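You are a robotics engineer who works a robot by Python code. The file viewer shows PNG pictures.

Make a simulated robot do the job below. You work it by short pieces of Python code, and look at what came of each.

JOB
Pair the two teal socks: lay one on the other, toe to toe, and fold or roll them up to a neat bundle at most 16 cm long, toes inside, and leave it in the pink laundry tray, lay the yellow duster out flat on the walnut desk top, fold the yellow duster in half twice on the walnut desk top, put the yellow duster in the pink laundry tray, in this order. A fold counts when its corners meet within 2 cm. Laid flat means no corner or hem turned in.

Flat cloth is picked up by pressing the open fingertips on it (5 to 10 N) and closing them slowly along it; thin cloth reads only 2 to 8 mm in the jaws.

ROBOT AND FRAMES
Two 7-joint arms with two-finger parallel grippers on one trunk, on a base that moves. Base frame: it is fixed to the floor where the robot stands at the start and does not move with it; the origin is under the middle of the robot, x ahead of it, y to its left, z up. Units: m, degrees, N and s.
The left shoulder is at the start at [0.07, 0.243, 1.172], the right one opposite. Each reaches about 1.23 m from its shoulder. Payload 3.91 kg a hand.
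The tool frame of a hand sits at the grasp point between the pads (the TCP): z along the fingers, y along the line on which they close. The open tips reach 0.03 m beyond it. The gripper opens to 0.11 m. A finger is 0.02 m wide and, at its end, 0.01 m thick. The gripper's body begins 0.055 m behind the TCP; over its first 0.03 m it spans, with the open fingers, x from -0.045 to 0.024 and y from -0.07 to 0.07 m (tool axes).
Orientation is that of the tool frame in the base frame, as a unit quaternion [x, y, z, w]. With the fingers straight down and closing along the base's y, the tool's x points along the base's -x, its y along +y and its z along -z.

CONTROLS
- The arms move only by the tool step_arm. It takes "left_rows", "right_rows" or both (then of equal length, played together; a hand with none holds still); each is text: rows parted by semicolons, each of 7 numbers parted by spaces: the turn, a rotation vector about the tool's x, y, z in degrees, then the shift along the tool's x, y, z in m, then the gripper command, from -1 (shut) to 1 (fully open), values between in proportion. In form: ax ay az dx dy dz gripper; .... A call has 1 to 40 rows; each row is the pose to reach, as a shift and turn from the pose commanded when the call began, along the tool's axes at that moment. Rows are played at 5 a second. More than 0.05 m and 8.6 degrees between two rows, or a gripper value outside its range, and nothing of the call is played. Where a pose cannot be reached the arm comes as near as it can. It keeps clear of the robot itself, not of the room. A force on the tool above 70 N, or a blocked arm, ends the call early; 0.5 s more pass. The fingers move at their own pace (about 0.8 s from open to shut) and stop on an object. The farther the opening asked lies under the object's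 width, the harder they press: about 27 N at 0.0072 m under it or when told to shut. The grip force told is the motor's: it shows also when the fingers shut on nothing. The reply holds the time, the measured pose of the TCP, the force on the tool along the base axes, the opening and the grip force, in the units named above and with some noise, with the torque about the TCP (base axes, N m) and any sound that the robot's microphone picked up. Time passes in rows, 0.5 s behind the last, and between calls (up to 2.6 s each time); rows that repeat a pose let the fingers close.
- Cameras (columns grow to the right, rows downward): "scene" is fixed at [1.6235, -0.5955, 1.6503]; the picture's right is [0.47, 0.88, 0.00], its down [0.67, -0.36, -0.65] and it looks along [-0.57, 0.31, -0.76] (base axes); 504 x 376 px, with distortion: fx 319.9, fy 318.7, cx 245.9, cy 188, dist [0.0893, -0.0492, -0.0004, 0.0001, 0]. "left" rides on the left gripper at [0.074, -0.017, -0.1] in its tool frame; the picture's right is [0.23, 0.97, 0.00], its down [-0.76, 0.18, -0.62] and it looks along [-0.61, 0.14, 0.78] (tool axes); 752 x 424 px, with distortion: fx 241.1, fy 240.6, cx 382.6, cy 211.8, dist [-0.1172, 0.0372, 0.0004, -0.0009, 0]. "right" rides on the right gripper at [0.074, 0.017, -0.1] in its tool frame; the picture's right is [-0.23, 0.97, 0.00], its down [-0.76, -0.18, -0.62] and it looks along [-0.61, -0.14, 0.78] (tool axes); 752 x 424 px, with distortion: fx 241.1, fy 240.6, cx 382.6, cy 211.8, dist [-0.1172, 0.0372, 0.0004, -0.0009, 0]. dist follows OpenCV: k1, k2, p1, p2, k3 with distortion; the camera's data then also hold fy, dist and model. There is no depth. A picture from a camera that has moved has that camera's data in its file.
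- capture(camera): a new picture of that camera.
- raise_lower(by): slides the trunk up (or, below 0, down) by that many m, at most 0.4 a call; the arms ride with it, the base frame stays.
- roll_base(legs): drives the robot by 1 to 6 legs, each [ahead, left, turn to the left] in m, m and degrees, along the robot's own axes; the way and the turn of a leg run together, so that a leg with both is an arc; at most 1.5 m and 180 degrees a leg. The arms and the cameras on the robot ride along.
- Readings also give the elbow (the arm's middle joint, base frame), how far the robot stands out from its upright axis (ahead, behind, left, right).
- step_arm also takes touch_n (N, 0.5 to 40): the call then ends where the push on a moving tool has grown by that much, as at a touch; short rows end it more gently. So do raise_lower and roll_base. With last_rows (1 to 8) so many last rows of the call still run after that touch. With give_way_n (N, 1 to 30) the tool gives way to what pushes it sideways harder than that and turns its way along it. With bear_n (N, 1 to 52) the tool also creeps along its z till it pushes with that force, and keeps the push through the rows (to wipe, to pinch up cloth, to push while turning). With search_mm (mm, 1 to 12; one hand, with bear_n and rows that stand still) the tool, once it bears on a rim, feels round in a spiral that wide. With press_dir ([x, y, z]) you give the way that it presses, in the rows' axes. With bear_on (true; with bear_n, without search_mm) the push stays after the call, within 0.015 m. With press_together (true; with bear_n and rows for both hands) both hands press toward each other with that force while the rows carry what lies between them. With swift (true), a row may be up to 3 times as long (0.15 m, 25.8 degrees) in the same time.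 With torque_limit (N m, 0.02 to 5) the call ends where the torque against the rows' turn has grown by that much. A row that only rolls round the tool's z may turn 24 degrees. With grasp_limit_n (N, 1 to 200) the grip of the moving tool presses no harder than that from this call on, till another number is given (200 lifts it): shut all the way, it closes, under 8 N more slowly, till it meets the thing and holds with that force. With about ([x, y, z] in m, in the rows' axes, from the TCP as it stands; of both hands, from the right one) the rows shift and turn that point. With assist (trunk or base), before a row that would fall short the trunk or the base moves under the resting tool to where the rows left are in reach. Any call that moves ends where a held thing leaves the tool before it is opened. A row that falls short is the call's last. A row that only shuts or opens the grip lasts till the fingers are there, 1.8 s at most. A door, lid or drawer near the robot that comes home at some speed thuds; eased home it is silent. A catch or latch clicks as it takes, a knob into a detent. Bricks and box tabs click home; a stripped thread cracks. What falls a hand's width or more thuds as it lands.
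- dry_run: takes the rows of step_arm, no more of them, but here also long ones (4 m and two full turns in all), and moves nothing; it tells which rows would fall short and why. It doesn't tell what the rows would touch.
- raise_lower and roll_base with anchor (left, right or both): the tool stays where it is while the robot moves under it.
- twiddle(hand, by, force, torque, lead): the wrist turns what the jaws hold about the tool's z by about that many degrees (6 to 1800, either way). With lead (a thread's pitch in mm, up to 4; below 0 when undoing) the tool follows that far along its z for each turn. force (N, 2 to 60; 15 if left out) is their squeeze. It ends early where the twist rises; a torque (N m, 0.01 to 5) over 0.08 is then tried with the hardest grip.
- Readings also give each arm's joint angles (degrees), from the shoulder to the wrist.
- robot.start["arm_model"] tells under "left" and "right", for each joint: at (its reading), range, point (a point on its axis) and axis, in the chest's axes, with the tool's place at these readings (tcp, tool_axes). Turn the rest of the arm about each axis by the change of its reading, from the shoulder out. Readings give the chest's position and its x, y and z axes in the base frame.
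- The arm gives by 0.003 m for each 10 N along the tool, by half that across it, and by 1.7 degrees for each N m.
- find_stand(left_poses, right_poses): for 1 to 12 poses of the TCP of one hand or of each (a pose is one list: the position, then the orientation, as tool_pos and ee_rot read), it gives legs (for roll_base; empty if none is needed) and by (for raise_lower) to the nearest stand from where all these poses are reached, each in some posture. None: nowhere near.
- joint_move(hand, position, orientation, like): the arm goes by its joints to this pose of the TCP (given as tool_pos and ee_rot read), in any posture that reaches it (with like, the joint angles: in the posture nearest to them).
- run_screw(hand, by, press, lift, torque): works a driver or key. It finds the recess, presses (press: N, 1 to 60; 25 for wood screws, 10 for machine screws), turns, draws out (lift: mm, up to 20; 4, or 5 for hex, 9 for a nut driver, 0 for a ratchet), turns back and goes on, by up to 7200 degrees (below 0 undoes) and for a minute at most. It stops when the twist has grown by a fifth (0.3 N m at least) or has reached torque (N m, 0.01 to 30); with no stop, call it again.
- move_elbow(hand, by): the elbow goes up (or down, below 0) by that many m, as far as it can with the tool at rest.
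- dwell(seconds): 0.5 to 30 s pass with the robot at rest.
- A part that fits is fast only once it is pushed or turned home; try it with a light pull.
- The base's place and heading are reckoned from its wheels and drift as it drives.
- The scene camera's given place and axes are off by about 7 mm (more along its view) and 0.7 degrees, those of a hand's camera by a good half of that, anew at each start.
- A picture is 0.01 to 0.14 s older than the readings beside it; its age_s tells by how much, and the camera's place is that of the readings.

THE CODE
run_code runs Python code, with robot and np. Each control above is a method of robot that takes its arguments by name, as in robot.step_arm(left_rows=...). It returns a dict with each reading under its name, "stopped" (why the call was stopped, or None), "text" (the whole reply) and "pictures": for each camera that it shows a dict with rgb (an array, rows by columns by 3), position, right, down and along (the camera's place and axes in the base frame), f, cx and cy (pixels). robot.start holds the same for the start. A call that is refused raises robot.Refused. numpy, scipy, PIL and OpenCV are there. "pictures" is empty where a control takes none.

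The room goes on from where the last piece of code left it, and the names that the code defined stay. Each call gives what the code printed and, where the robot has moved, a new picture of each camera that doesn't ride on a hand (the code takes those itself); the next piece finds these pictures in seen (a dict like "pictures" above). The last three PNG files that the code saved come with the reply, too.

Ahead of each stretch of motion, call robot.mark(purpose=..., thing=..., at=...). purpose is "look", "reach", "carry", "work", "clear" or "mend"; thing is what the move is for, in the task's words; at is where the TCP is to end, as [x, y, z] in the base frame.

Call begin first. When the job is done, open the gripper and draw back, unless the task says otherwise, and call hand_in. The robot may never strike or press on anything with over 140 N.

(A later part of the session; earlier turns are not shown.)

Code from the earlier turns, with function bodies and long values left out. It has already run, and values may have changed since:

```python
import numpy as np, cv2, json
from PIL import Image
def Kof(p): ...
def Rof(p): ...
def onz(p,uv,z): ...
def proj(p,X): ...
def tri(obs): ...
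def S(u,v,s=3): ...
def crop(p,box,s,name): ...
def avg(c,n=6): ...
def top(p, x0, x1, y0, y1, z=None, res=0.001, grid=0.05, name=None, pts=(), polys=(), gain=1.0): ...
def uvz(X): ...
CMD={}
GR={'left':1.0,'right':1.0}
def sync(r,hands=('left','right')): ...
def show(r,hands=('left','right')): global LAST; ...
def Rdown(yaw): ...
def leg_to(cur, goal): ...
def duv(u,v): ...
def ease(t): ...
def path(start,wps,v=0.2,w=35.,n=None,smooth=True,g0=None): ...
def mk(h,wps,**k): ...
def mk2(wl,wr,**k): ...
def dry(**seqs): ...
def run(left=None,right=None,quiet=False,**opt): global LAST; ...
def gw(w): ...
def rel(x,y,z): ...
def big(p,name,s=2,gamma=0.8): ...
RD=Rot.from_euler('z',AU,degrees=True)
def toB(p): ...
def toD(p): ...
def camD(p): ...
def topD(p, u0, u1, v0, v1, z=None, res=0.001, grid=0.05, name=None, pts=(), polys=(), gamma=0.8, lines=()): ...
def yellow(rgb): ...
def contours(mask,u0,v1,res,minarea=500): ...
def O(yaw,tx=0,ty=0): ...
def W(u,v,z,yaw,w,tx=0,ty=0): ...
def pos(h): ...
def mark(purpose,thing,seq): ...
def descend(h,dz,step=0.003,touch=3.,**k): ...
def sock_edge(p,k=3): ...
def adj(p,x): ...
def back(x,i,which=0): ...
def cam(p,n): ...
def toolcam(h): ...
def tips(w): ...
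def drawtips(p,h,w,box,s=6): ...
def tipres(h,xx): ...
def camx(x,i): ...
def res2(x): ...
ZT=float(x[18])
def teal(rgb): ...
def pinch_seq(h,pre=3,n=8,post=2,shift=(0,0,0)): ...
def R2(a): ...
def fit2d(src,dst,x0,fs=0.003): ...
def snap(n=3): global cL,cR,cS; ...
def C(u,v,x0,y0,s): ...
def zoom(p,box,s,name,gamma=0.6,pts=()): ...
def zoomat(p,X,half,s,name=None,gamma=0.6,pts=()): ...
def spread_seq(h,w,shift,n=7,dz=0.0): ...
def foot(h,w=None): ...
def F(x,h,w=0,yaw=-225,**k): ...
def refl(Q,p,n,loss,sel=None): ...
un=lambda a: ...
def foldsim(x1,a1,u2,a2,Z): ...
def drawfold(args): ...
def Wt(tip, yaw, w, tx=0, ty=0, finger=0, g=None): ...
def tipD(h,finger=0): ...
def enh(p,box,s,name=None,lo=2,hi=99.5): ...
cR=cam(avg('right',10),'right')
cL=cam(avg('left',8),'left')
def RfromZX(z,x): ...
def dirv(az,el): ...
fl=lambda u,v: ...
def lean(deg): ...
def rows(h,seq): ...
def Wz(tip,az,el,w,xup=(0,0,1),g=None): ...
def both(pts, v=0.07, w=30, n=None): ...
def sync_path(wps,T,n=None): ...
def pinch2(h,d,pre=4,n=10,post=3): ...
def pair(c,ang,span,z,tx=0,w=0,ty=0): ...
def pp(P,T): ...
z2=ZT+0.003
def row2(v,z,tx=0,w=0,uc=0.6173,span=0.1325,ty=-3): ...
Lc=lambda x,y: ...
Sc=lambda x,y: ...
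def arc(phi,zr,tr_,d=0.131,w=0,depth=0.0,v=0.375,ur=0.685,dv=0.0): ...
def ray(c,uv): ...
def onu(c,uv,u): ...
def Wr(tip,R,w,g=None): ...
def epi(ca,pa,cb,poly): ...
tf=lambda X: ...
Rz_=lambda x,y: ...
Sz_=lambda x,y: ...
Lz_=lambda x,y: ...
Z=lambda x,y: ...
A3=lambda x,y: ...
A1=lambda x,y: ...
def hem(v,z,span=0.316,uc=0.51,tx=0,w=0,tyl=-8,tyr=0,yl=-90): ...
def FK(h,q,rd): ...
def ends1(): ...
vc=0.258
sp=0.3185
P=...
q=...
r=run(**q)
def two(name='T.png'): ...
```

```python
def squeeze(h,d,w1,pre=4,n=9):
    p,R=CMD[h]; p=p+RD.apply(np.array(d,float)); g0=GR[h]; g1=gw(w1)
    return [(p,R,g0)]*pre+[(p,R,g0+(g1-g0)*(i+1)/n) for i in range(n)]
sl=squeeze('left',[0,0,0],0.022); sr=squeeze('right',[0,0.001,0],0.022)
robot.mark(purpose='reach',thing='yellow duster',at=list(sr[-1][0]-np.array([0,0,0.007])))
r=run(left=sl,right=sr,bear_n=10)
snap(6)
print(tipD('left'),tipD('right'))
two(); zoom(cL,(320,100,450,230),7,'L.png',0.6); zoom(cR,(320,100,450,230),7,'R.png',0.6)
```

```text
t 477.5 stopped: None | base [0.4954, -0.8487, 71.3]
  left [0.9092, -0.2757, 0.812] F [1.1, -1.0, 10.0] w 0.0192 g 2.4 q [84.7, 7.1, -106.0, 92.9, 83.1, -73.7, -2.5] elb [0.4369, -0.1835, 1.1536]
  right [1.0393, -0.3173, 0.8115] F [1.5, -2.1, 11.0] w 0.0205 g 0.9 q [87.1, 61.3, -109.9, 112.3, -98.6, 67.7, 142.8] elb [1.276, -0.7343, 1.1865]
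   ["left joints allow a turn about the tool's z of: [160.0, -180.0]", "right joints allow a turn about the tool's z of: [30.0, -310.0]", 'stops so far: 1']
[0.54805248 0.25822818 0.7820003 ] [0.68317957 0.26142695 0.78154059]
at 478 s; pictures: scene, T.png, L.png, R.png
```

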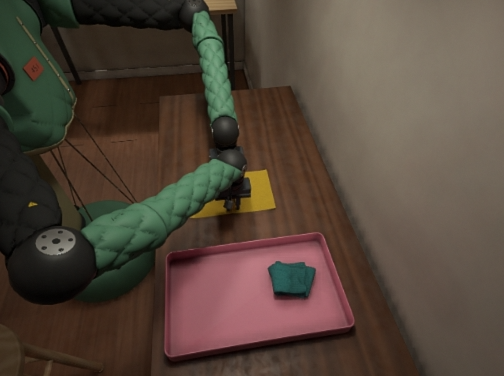

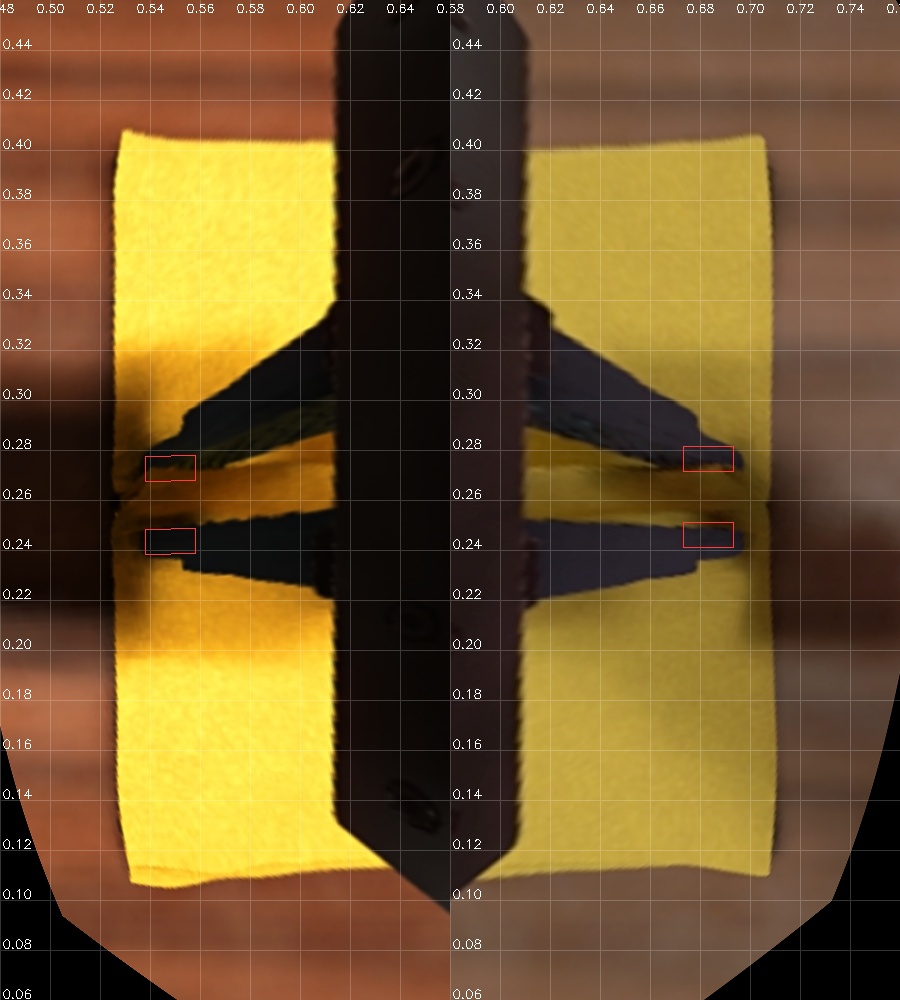

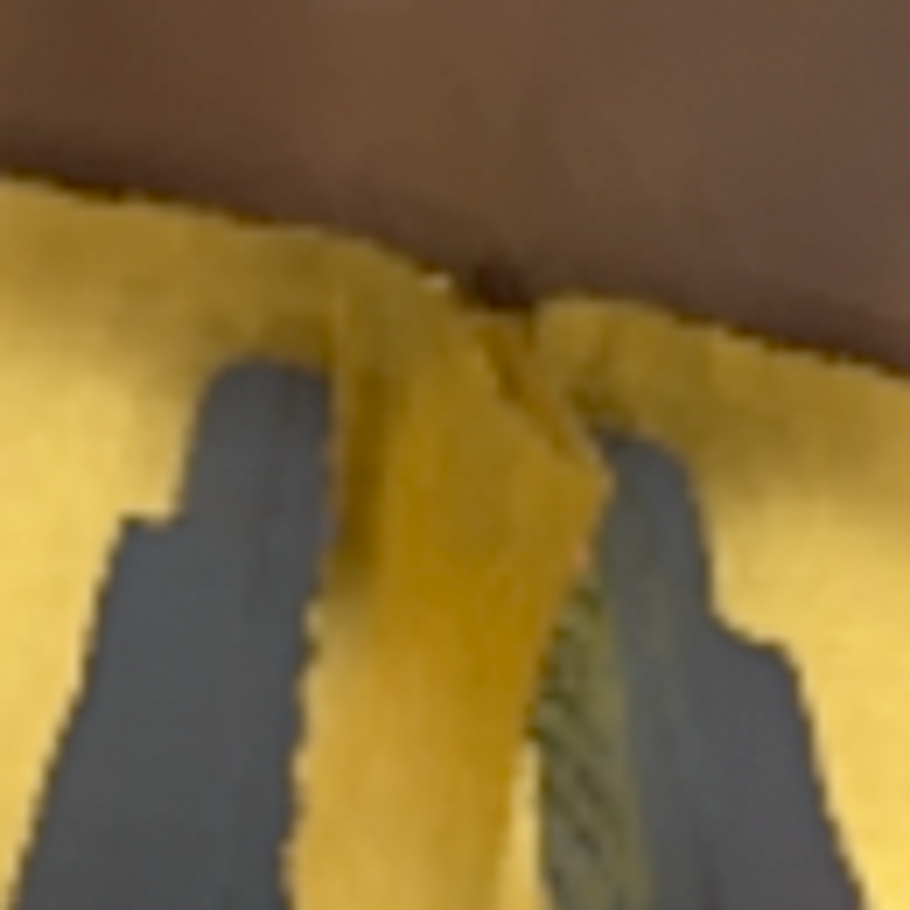

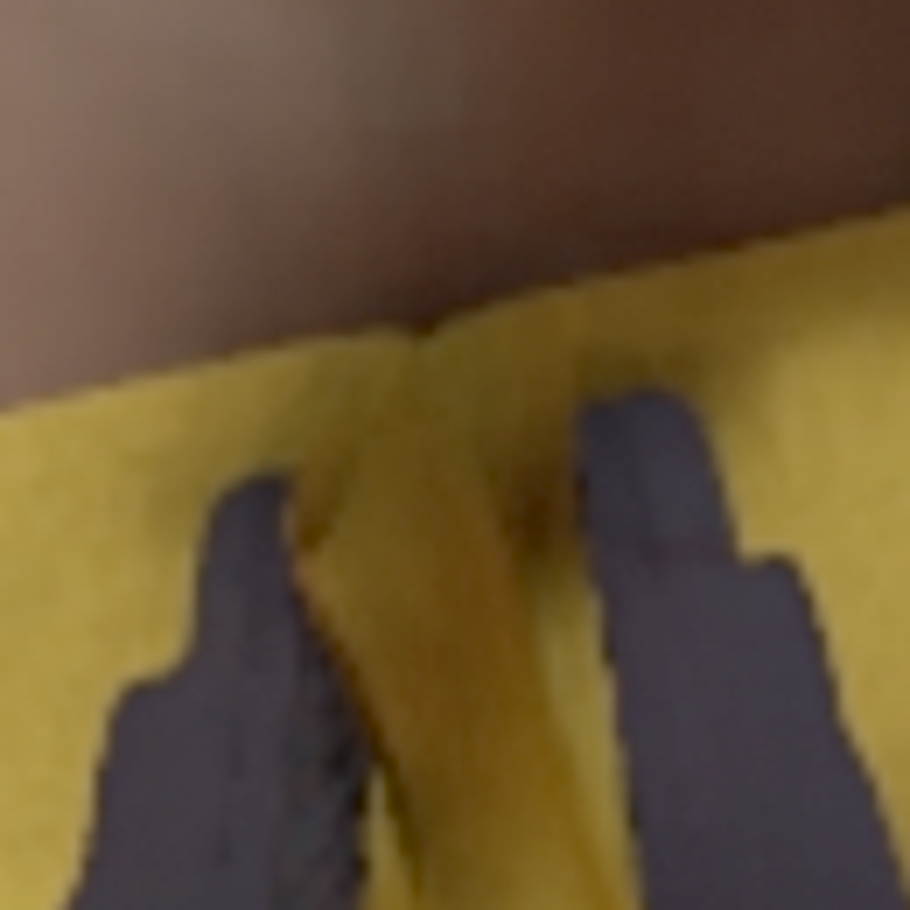

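```python
sl=squeeze('left',[0,0,0],0.003,pre=1,n=4); sr=squeeze('right',[0,0,0],0.003,pre=1,n=4)
robot.mark(purpose='reach',thing='yellow duster',at=list(sr[-1][0]))
r=run(left=sl,right=sr,bear_n=9)
snap(6)
print(tipD('left'),tipD('right'))
two(); zoom(cL,(320,100,450,230),7,'L.png',0.6); zoom(cR,(320,100,450,230),7,'R.png',0.6)
```

```text
t 478.9 stopped: None | base [0.4954, -0.8486, 71.3]
  left [0.9092, -0.2758, 0.812] F [-0.6, -1.6, 8.0] w 0.0044 g 12.0 q [84.6, 7.2, -105.9, 92.9, 83.1, -73.7, -2.6] elb [0.4319, -0.1857, 1.1531]
  right [1.039, -0.3177, 0.8115] F [-0.3, -0.6, 8.7] w 0.0048 g 15.2 q [87.1, 61.5, -109.8, 112.5, -98.9, 67.5, 143.0] elb [1.2742, -0.7338, 1.1846]
   ["left joints allow a turn about the tool's z of: [160.0, -180.0]", "right joints allow a turn about the tool's z of: [30.0, -310.0]", 'stops so far: 1']
[0.54816478 0.25802555 0.78200012] [0.68306673 0.26107881 0.78153801]
at 479 s; pictures: scene, T.png, L.png, R.png
```

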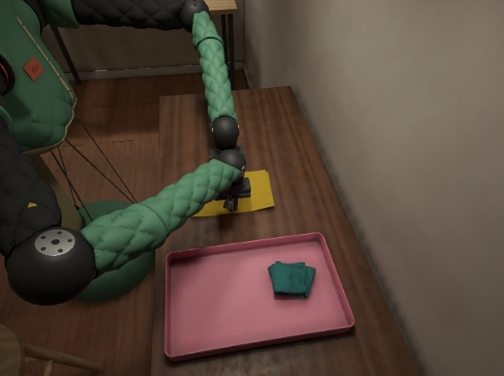

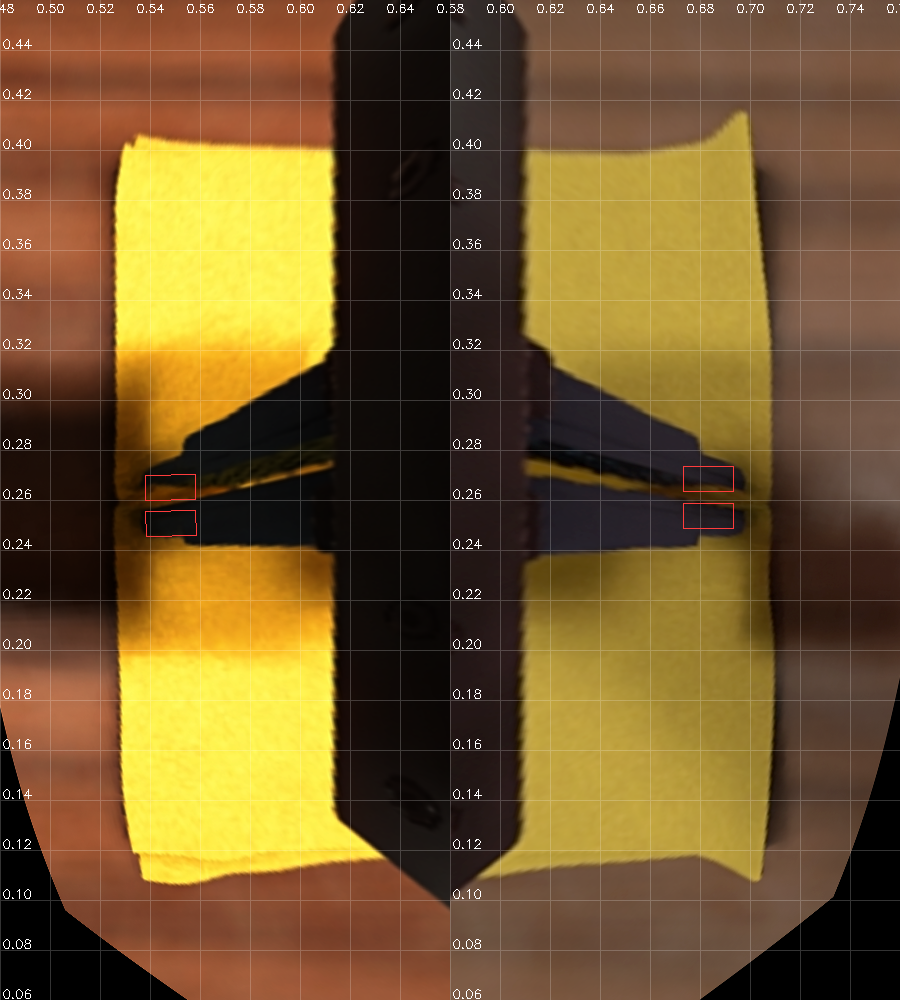

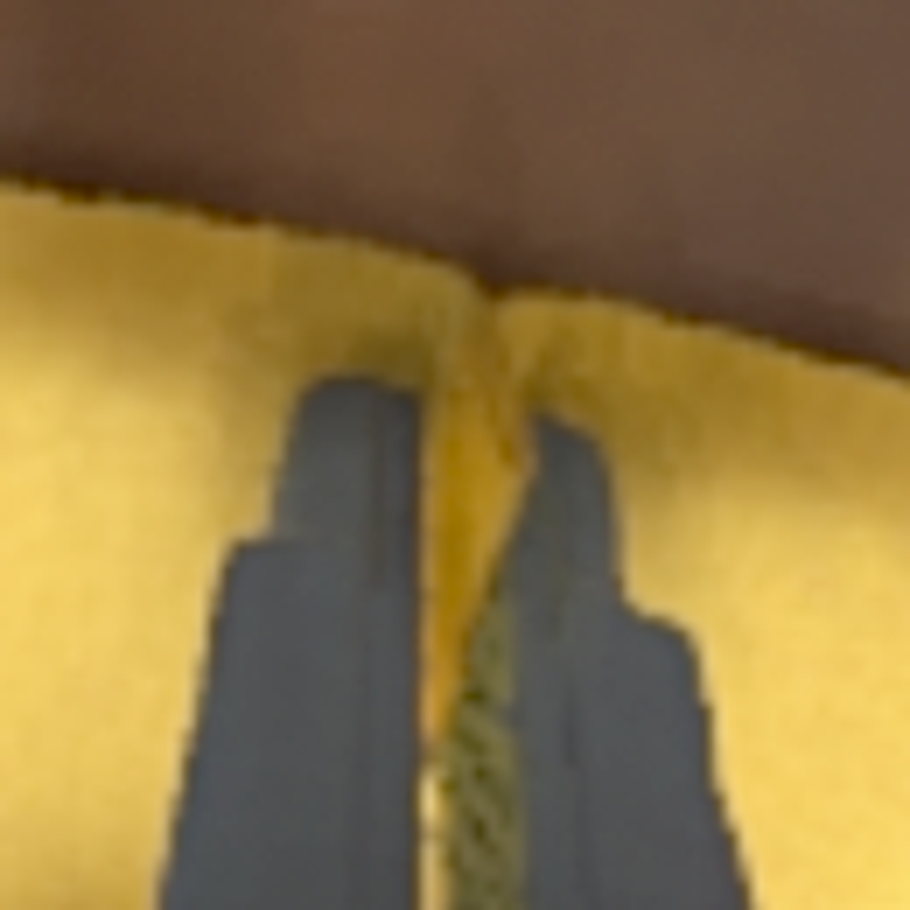

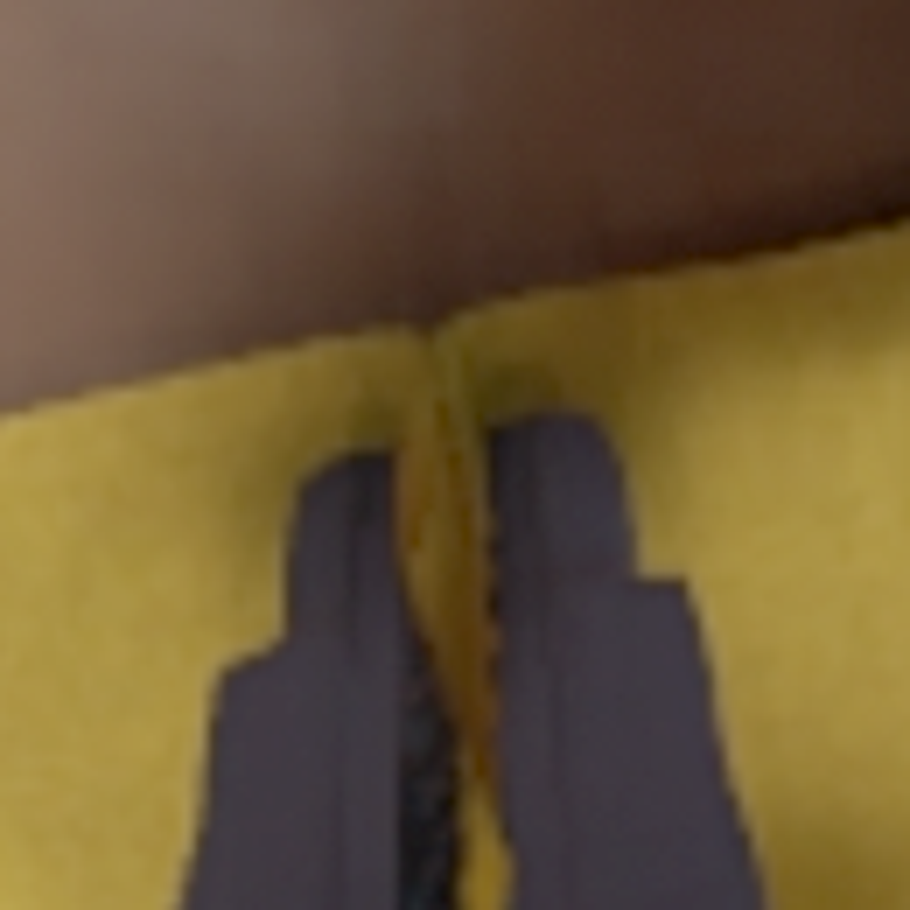

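```python
def row3(v,z,tx=0,w=0.003,uc=0.6156,span=0.135,tyl=0,tyr=-3):
    return Wt([uc-span/2,v,z],-90,w,tx=tx,ty=tyl),Wt([uc+span/2,v,z],-270,w,tx=-tx,ty=tyr)
q=pp([row3(0.26,0.848)],[0,1.2])
robot.mark(purpose='work',thing='yellow duster',at=list(q['right'][-1][0]))
r=run(**q)
snap(6)
big(cL,'L.png',2); two(); zoom(cL,(310,80,460,200),7,'R.png',0.7)
```

```text
t 481.1 stopped: None | base [0.4954, -0.8486, 71.3]
  left [0.9085, -0.2726, 0.8738] F [0.6, 0.5, 0.4] w 0.0045 g 6.4 q [88.1, 8.3, -103.1, 95.3, 86.3, -76.8, -2.9] elb [0.4232, -0.1772, 1.1859]
  right [1.0401, -0.3204, 0.874] F [-0.7, 0.0, 0.1] w 0.0052 g 8.7 q [90.9, 63.3, -107.5, 115.2, -95.3, 72.3, 142.7] elb [1.278, -0.7518, 1.2077]
   ["left joints allow a turn about the tool's z of: [160.0, -190.0]", "right joints allow a turn about the tool's z of: [30.0, -310.0]", 'stops so far: 1']
at 481 s; pictures: scene, L.png, T.png, R.png
```

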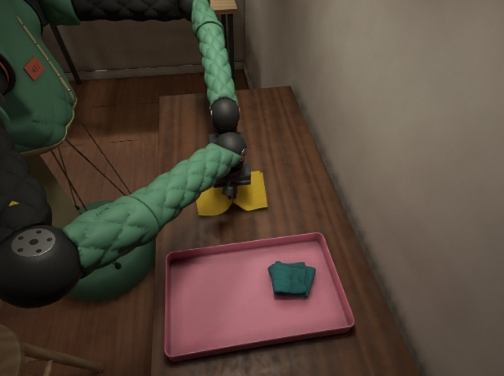

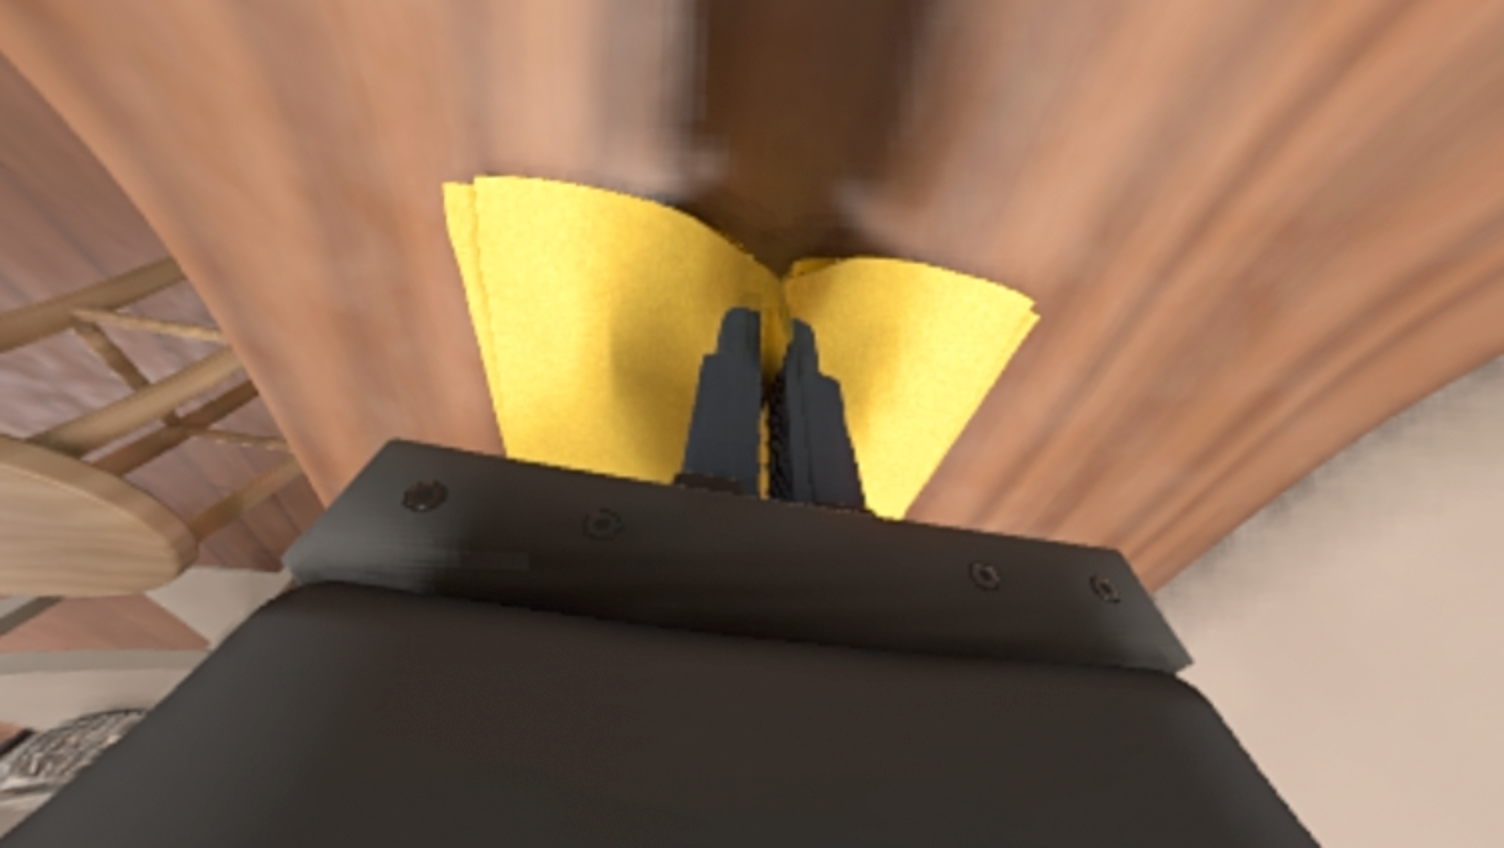

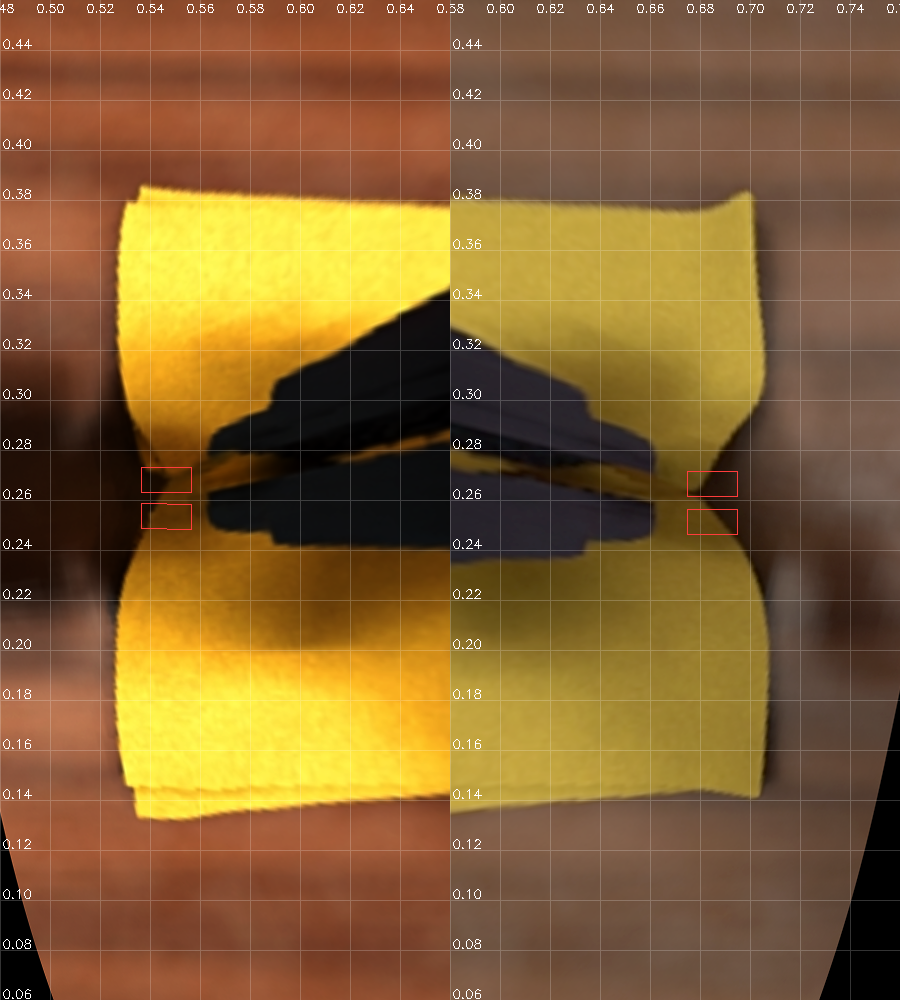

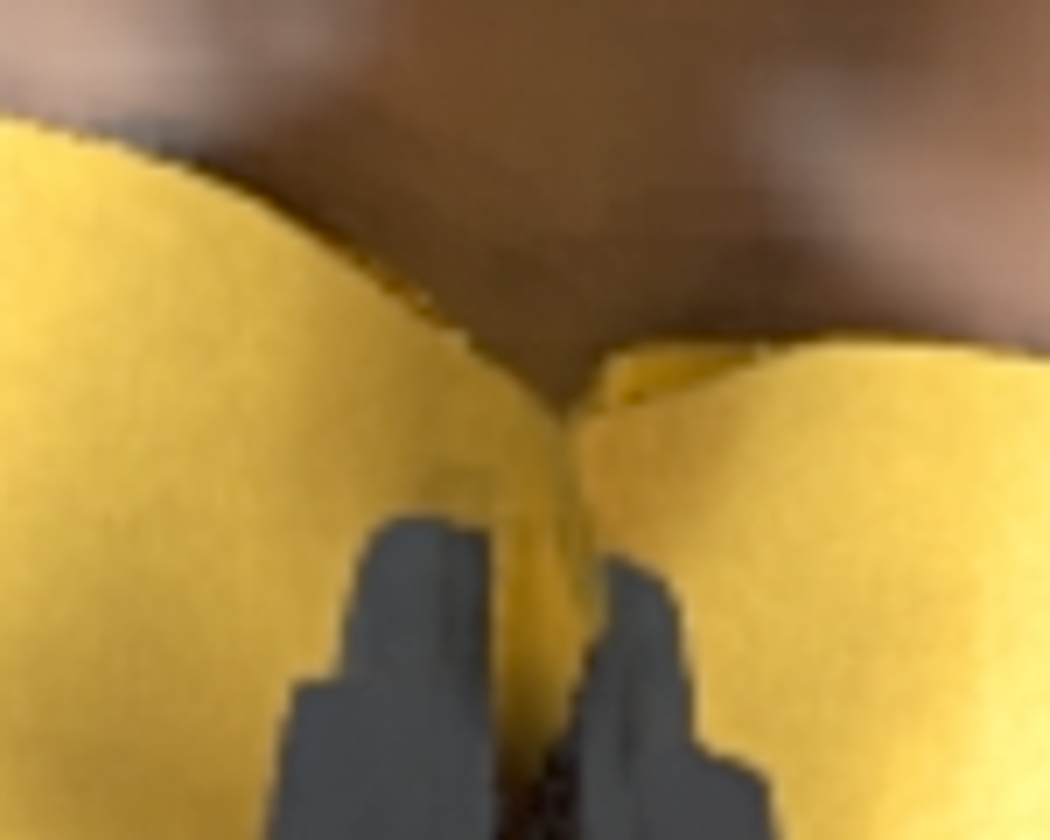

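```python
q=pp([row3(0.275,0.90)],[0,1.1])
robot.mark(purpose='work',thing='yellow duster',at=list(q['right'][-1][0]))
r=run(**q)
snap(6)
two(); zoom(cL,(270,60,500,230),5,'L.png',0.9)
```

```text
t 483.1 stopped: None | base [0.4954, -0.8486, 71.3]
  left [0.9137, -0.2594, 0.9265] F [0.7, -0.6, 0.5] w 0.0045 g 5.7 q [91.1, 8.6, -100.7, 94.8, 89.8, -79.3, -4.5] elb [0.4213, -0.1758, 1.2182]
  right [1.0446, -0.3063, 0.9264] F [0.5, 0.0, -0.1] w 0.0052 g 8.4 q [94.9, 63.2, -106.1, 114.7, -91.4, 75.9, 141.5] elb [1.2787, -0.7496, 1.2267]
   ["left joints allow a turn about the tool's z of: [160.0, -170.0]", "right joints allow a turn about the tool's z of: [30.0, -310.0]", 'stops so far: 1']
at 483 s; pictures: scene, T.png, L.png
```

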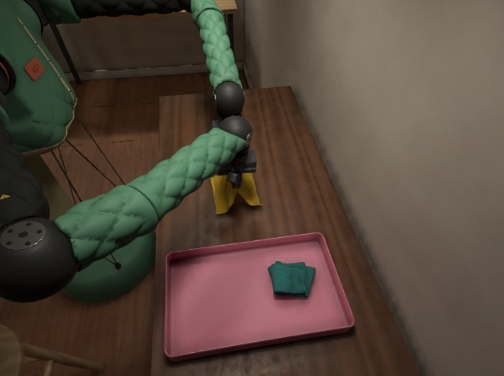

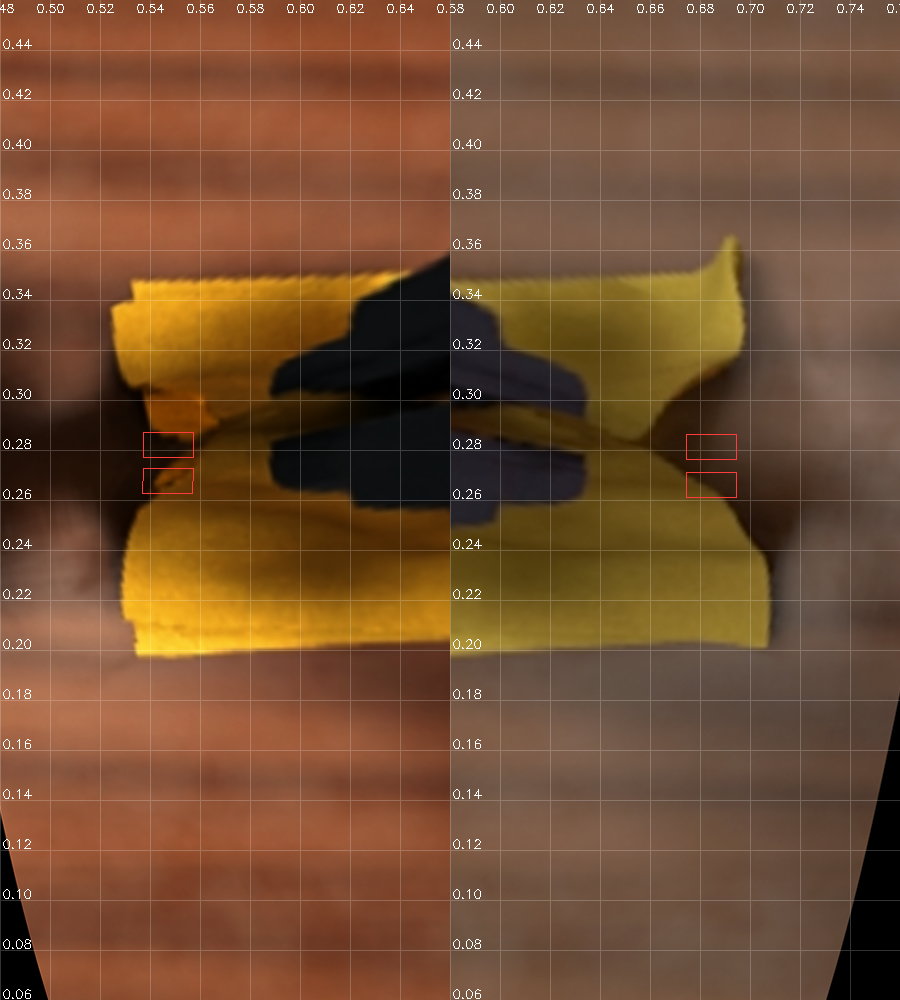

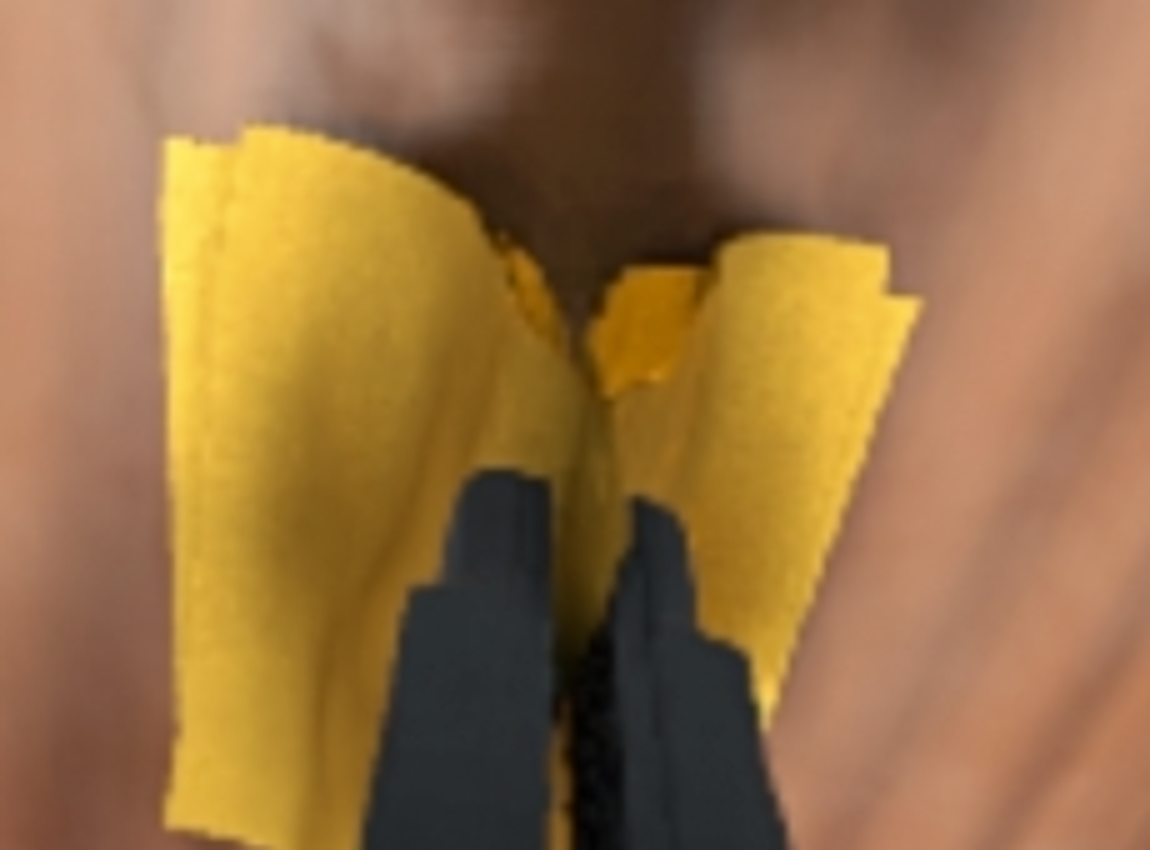

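```python
q=pp([row3(0.30,0.93),row3(0.35,0.948)],[0,0.7,1.6])
robot.mark(purpose='work',thing='yellow duster',at=list(q['right'][-1][0]))
r=run(**q)
snap(4)
zoom(cL,(290,60,470,220),5,'L.png',0.8); zoom(cR,(290,60,470,220),5,'R.png',0.7)
zoom(cS,(200,110,320,220),8,'S.png',0.7); print(tipD('left'),tipD('right'))
```

```text
t 485.6 stopped: None | base [0.4954, -0.8487, 71.3]
  left [0.9383, -0.189, 0.9756] F [0.3, 0.4, -0.4] w 0.0045 g 6.2 q [91.9, 7.3, -97.8, 85.2, 92.1, -82.5, -13.1] elb [0.4342, -0.1815, 1.2346]
  right [1.0712, -0.2337, 0.9741] F [0.2, -0.1, 0.3] w 0.0052 g 8.1 q [95.8, 58.1, -102.9, 104.9, -87.4, 79.1, 136.5] elb [1.2686, -0.7017, 1.2461]
   ["left joints allow a turn about the tool's z of: [150.0, -210.0]", "right joints allow a turn about the tool's z of: [30.0, -300.0]", 'stops so far: 1']
[0.54713196 0.34962737 0.94560006] [0.68577362 0.35097475 0.94414424]
at 486 s; pictures: scene, L.png, R.png, S.png
```

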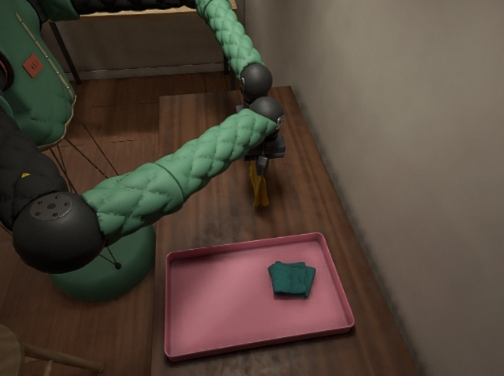

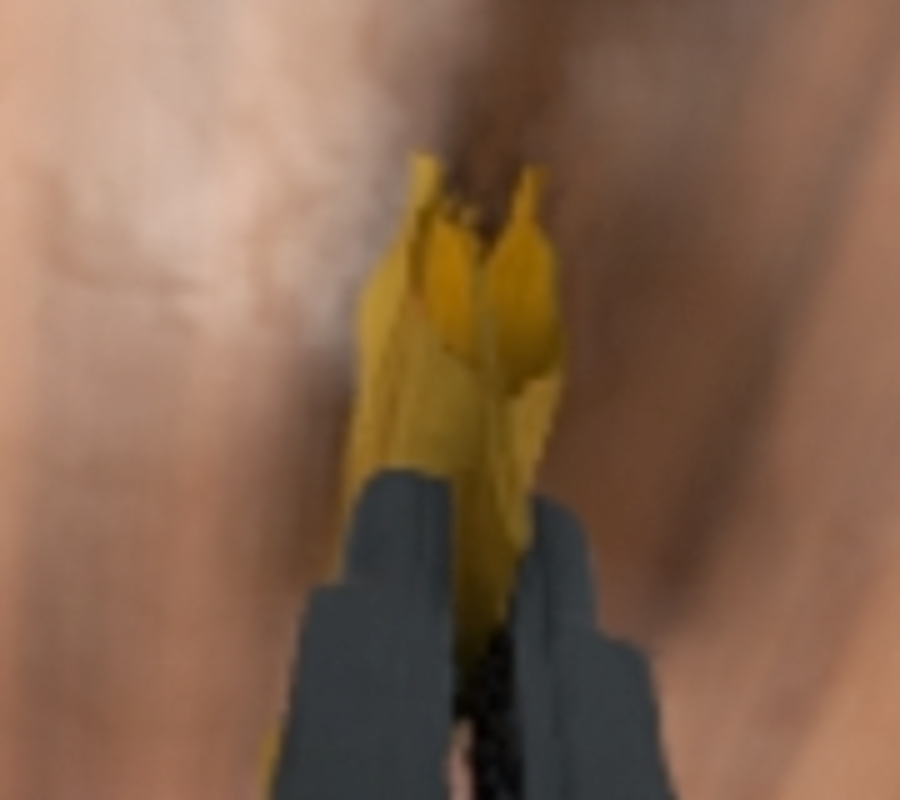

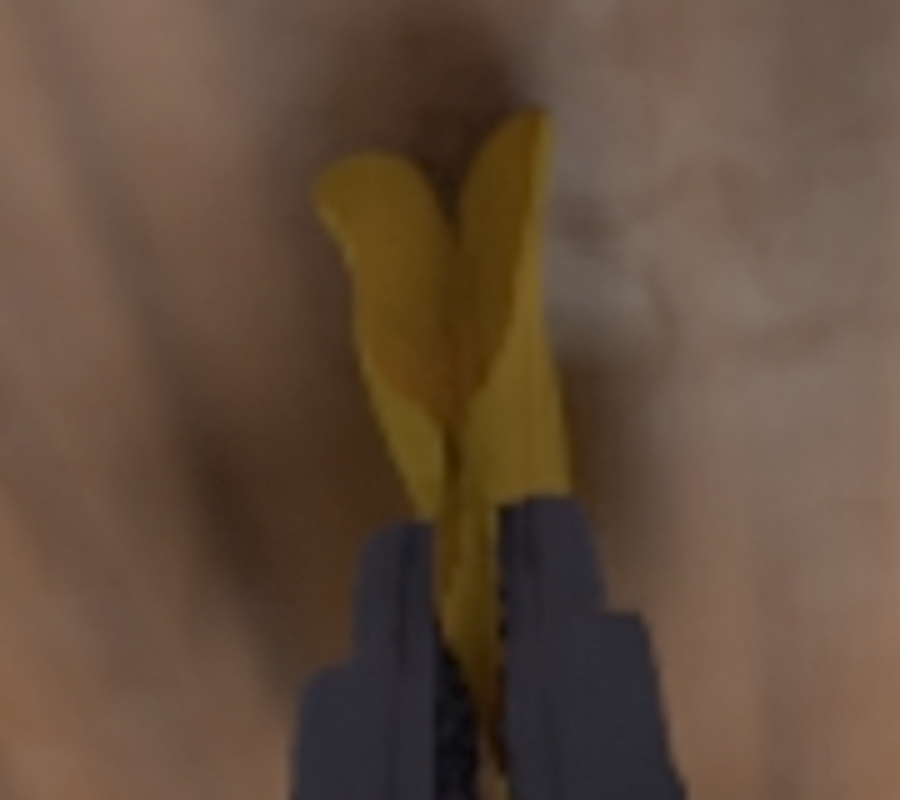

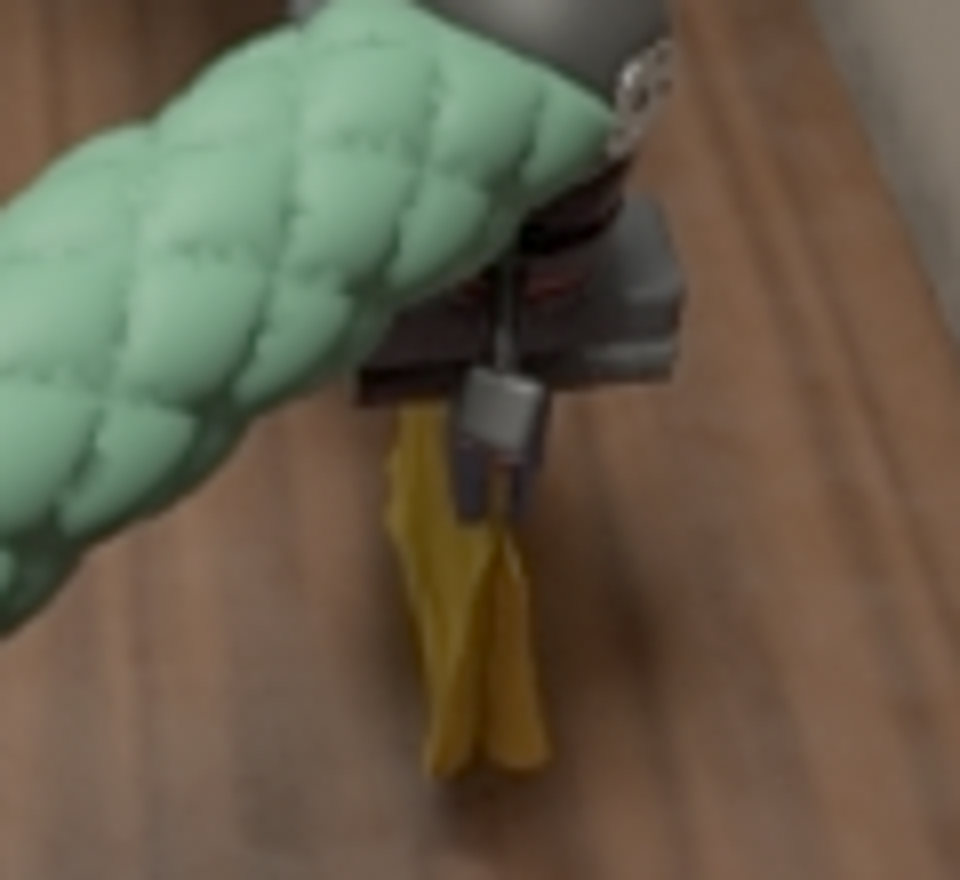

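```python
P=[row3(0.335,0.941,-1),row3(0.30,0.93,-4),row3(0.262,0.906,-8),row3(0.205,0.855,-14),row3(0.148,0.803,-20)]
q=pp(P,[0,0.35,0.9,1.55,2.6,3.7])
dry(**q)
robot.mark(purpose='work',thing='yellow duster',at=list(q['right'][-1][0]))
r=run(**q)
snap(6)
z4=ZT+0.005
topD(cL,0.48,0.66,0.10,0.36,z=z4,res=0.0003,name='L.png',gamma=1.4,grid=0.02)
topD(cR,0.58,0.76,0.10,0.36,z=z4,res=0.0003,name='R.png',gamma=0.8,grid=0.02)
zoom(cS,(170,150,290,240),8,'S.png',0.7); print(tipD('left'),tipD('right'),cL['position'],toD(np.array(r['left_elbow'])))
```

```text
DRY every row is in reach
t 491.0 stopped: None | base [0.4954, -0.8486, 71.3]
  left [0.8699, -0.3893, 0.8284] F [-1.0, 0.0, 0.2] w 0.0045 g 6.3 q [86.9, 4.8, -111.7, 112.7, 58.8, -78.9, 24.8] elb [0.4543, -0.1887, 1.1825]
  right [1.001, -0.4327, 0.8284] F [-0.4, 0.8, 0.7] w 0.005 g 8.3 q [81.5, 74.2, -110.6, 134.2, -131.8, 61.6, 162.8] elb [1.2933, -0.857, 1.1837]
   ["left joints allow a turn about the tool's z of: [210.0, -190.0]", "right joints allow a turn about the tool's z of: [10.0, -340.0]", 'stops so far: 1']
[0.54830222 0.14815528 0.8001771 ] [0.68499483 0.15005077 0.80015386] [0.47625394 0.08784059 0.9166032 ] [0.08994215 0.19095685 1.1825    ]
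at 491 s; pictures: scene, L.png, R.png, S.png
```

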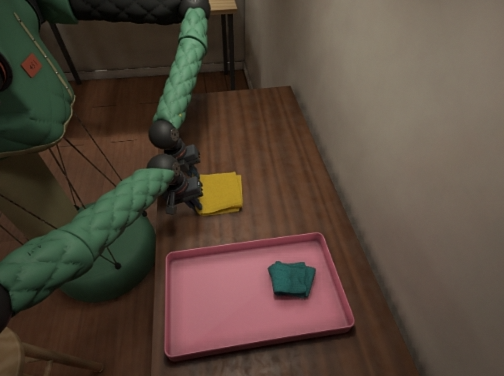

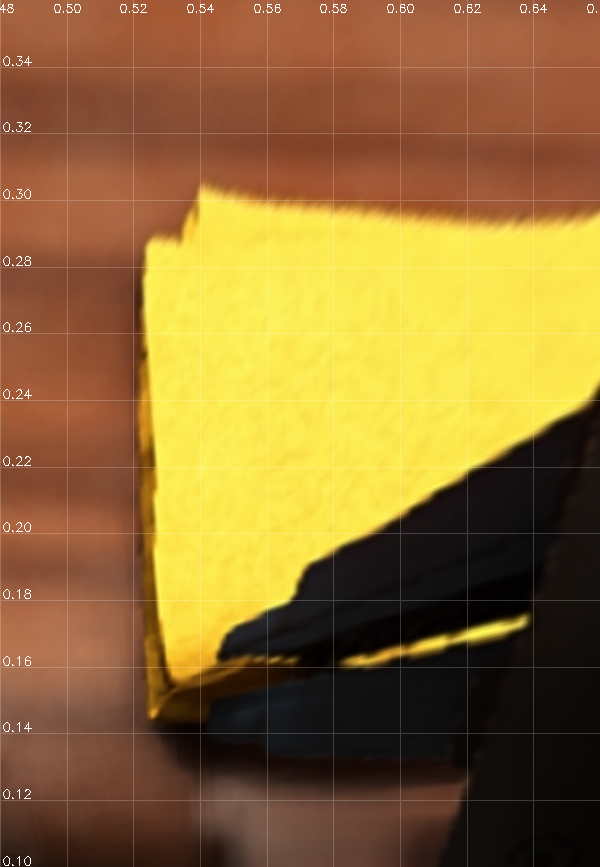

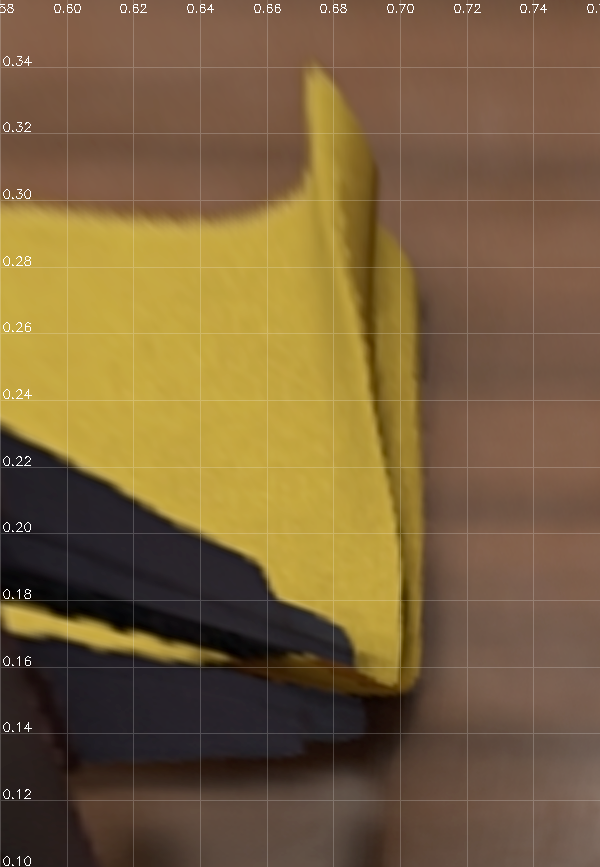

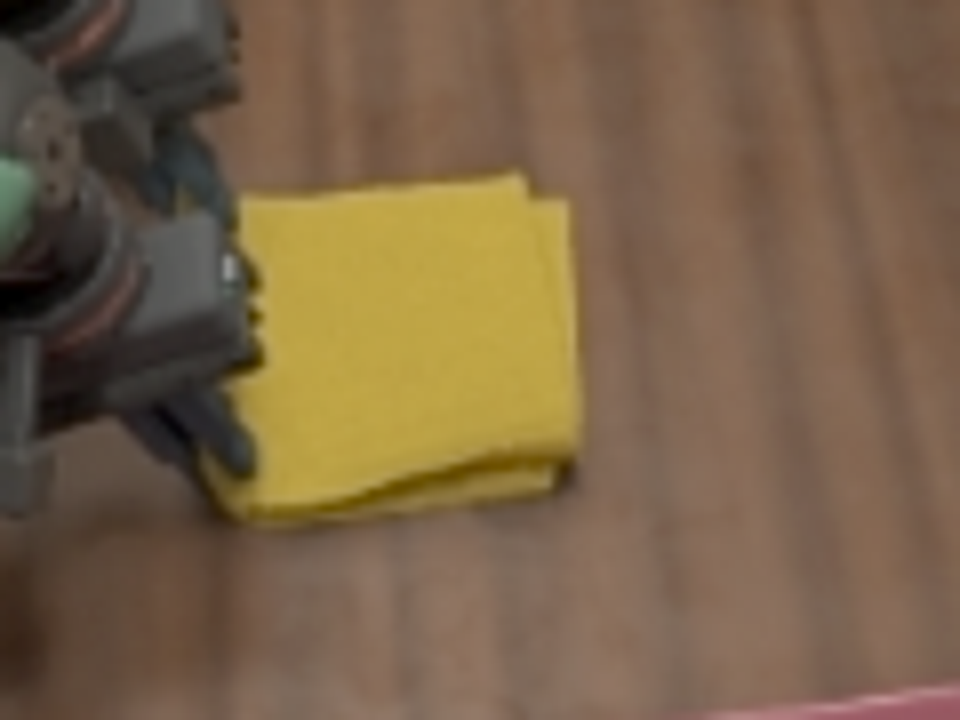

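```python
snap(4)
big(cL,'L.png',2,1.2); big(cR,'R.png',2,0.8)
zoomat(cS,[0.615,0.2,ZT],70,7,'S.png',0.8)
print(tipD('left'),tipD('right'))
```

```text
[0.54830222 0.14815528 0.8001771 ] [0.68499483 0.15005077 0.80015386]
at 491 s; pictures: L.png, R.png, S.png
```

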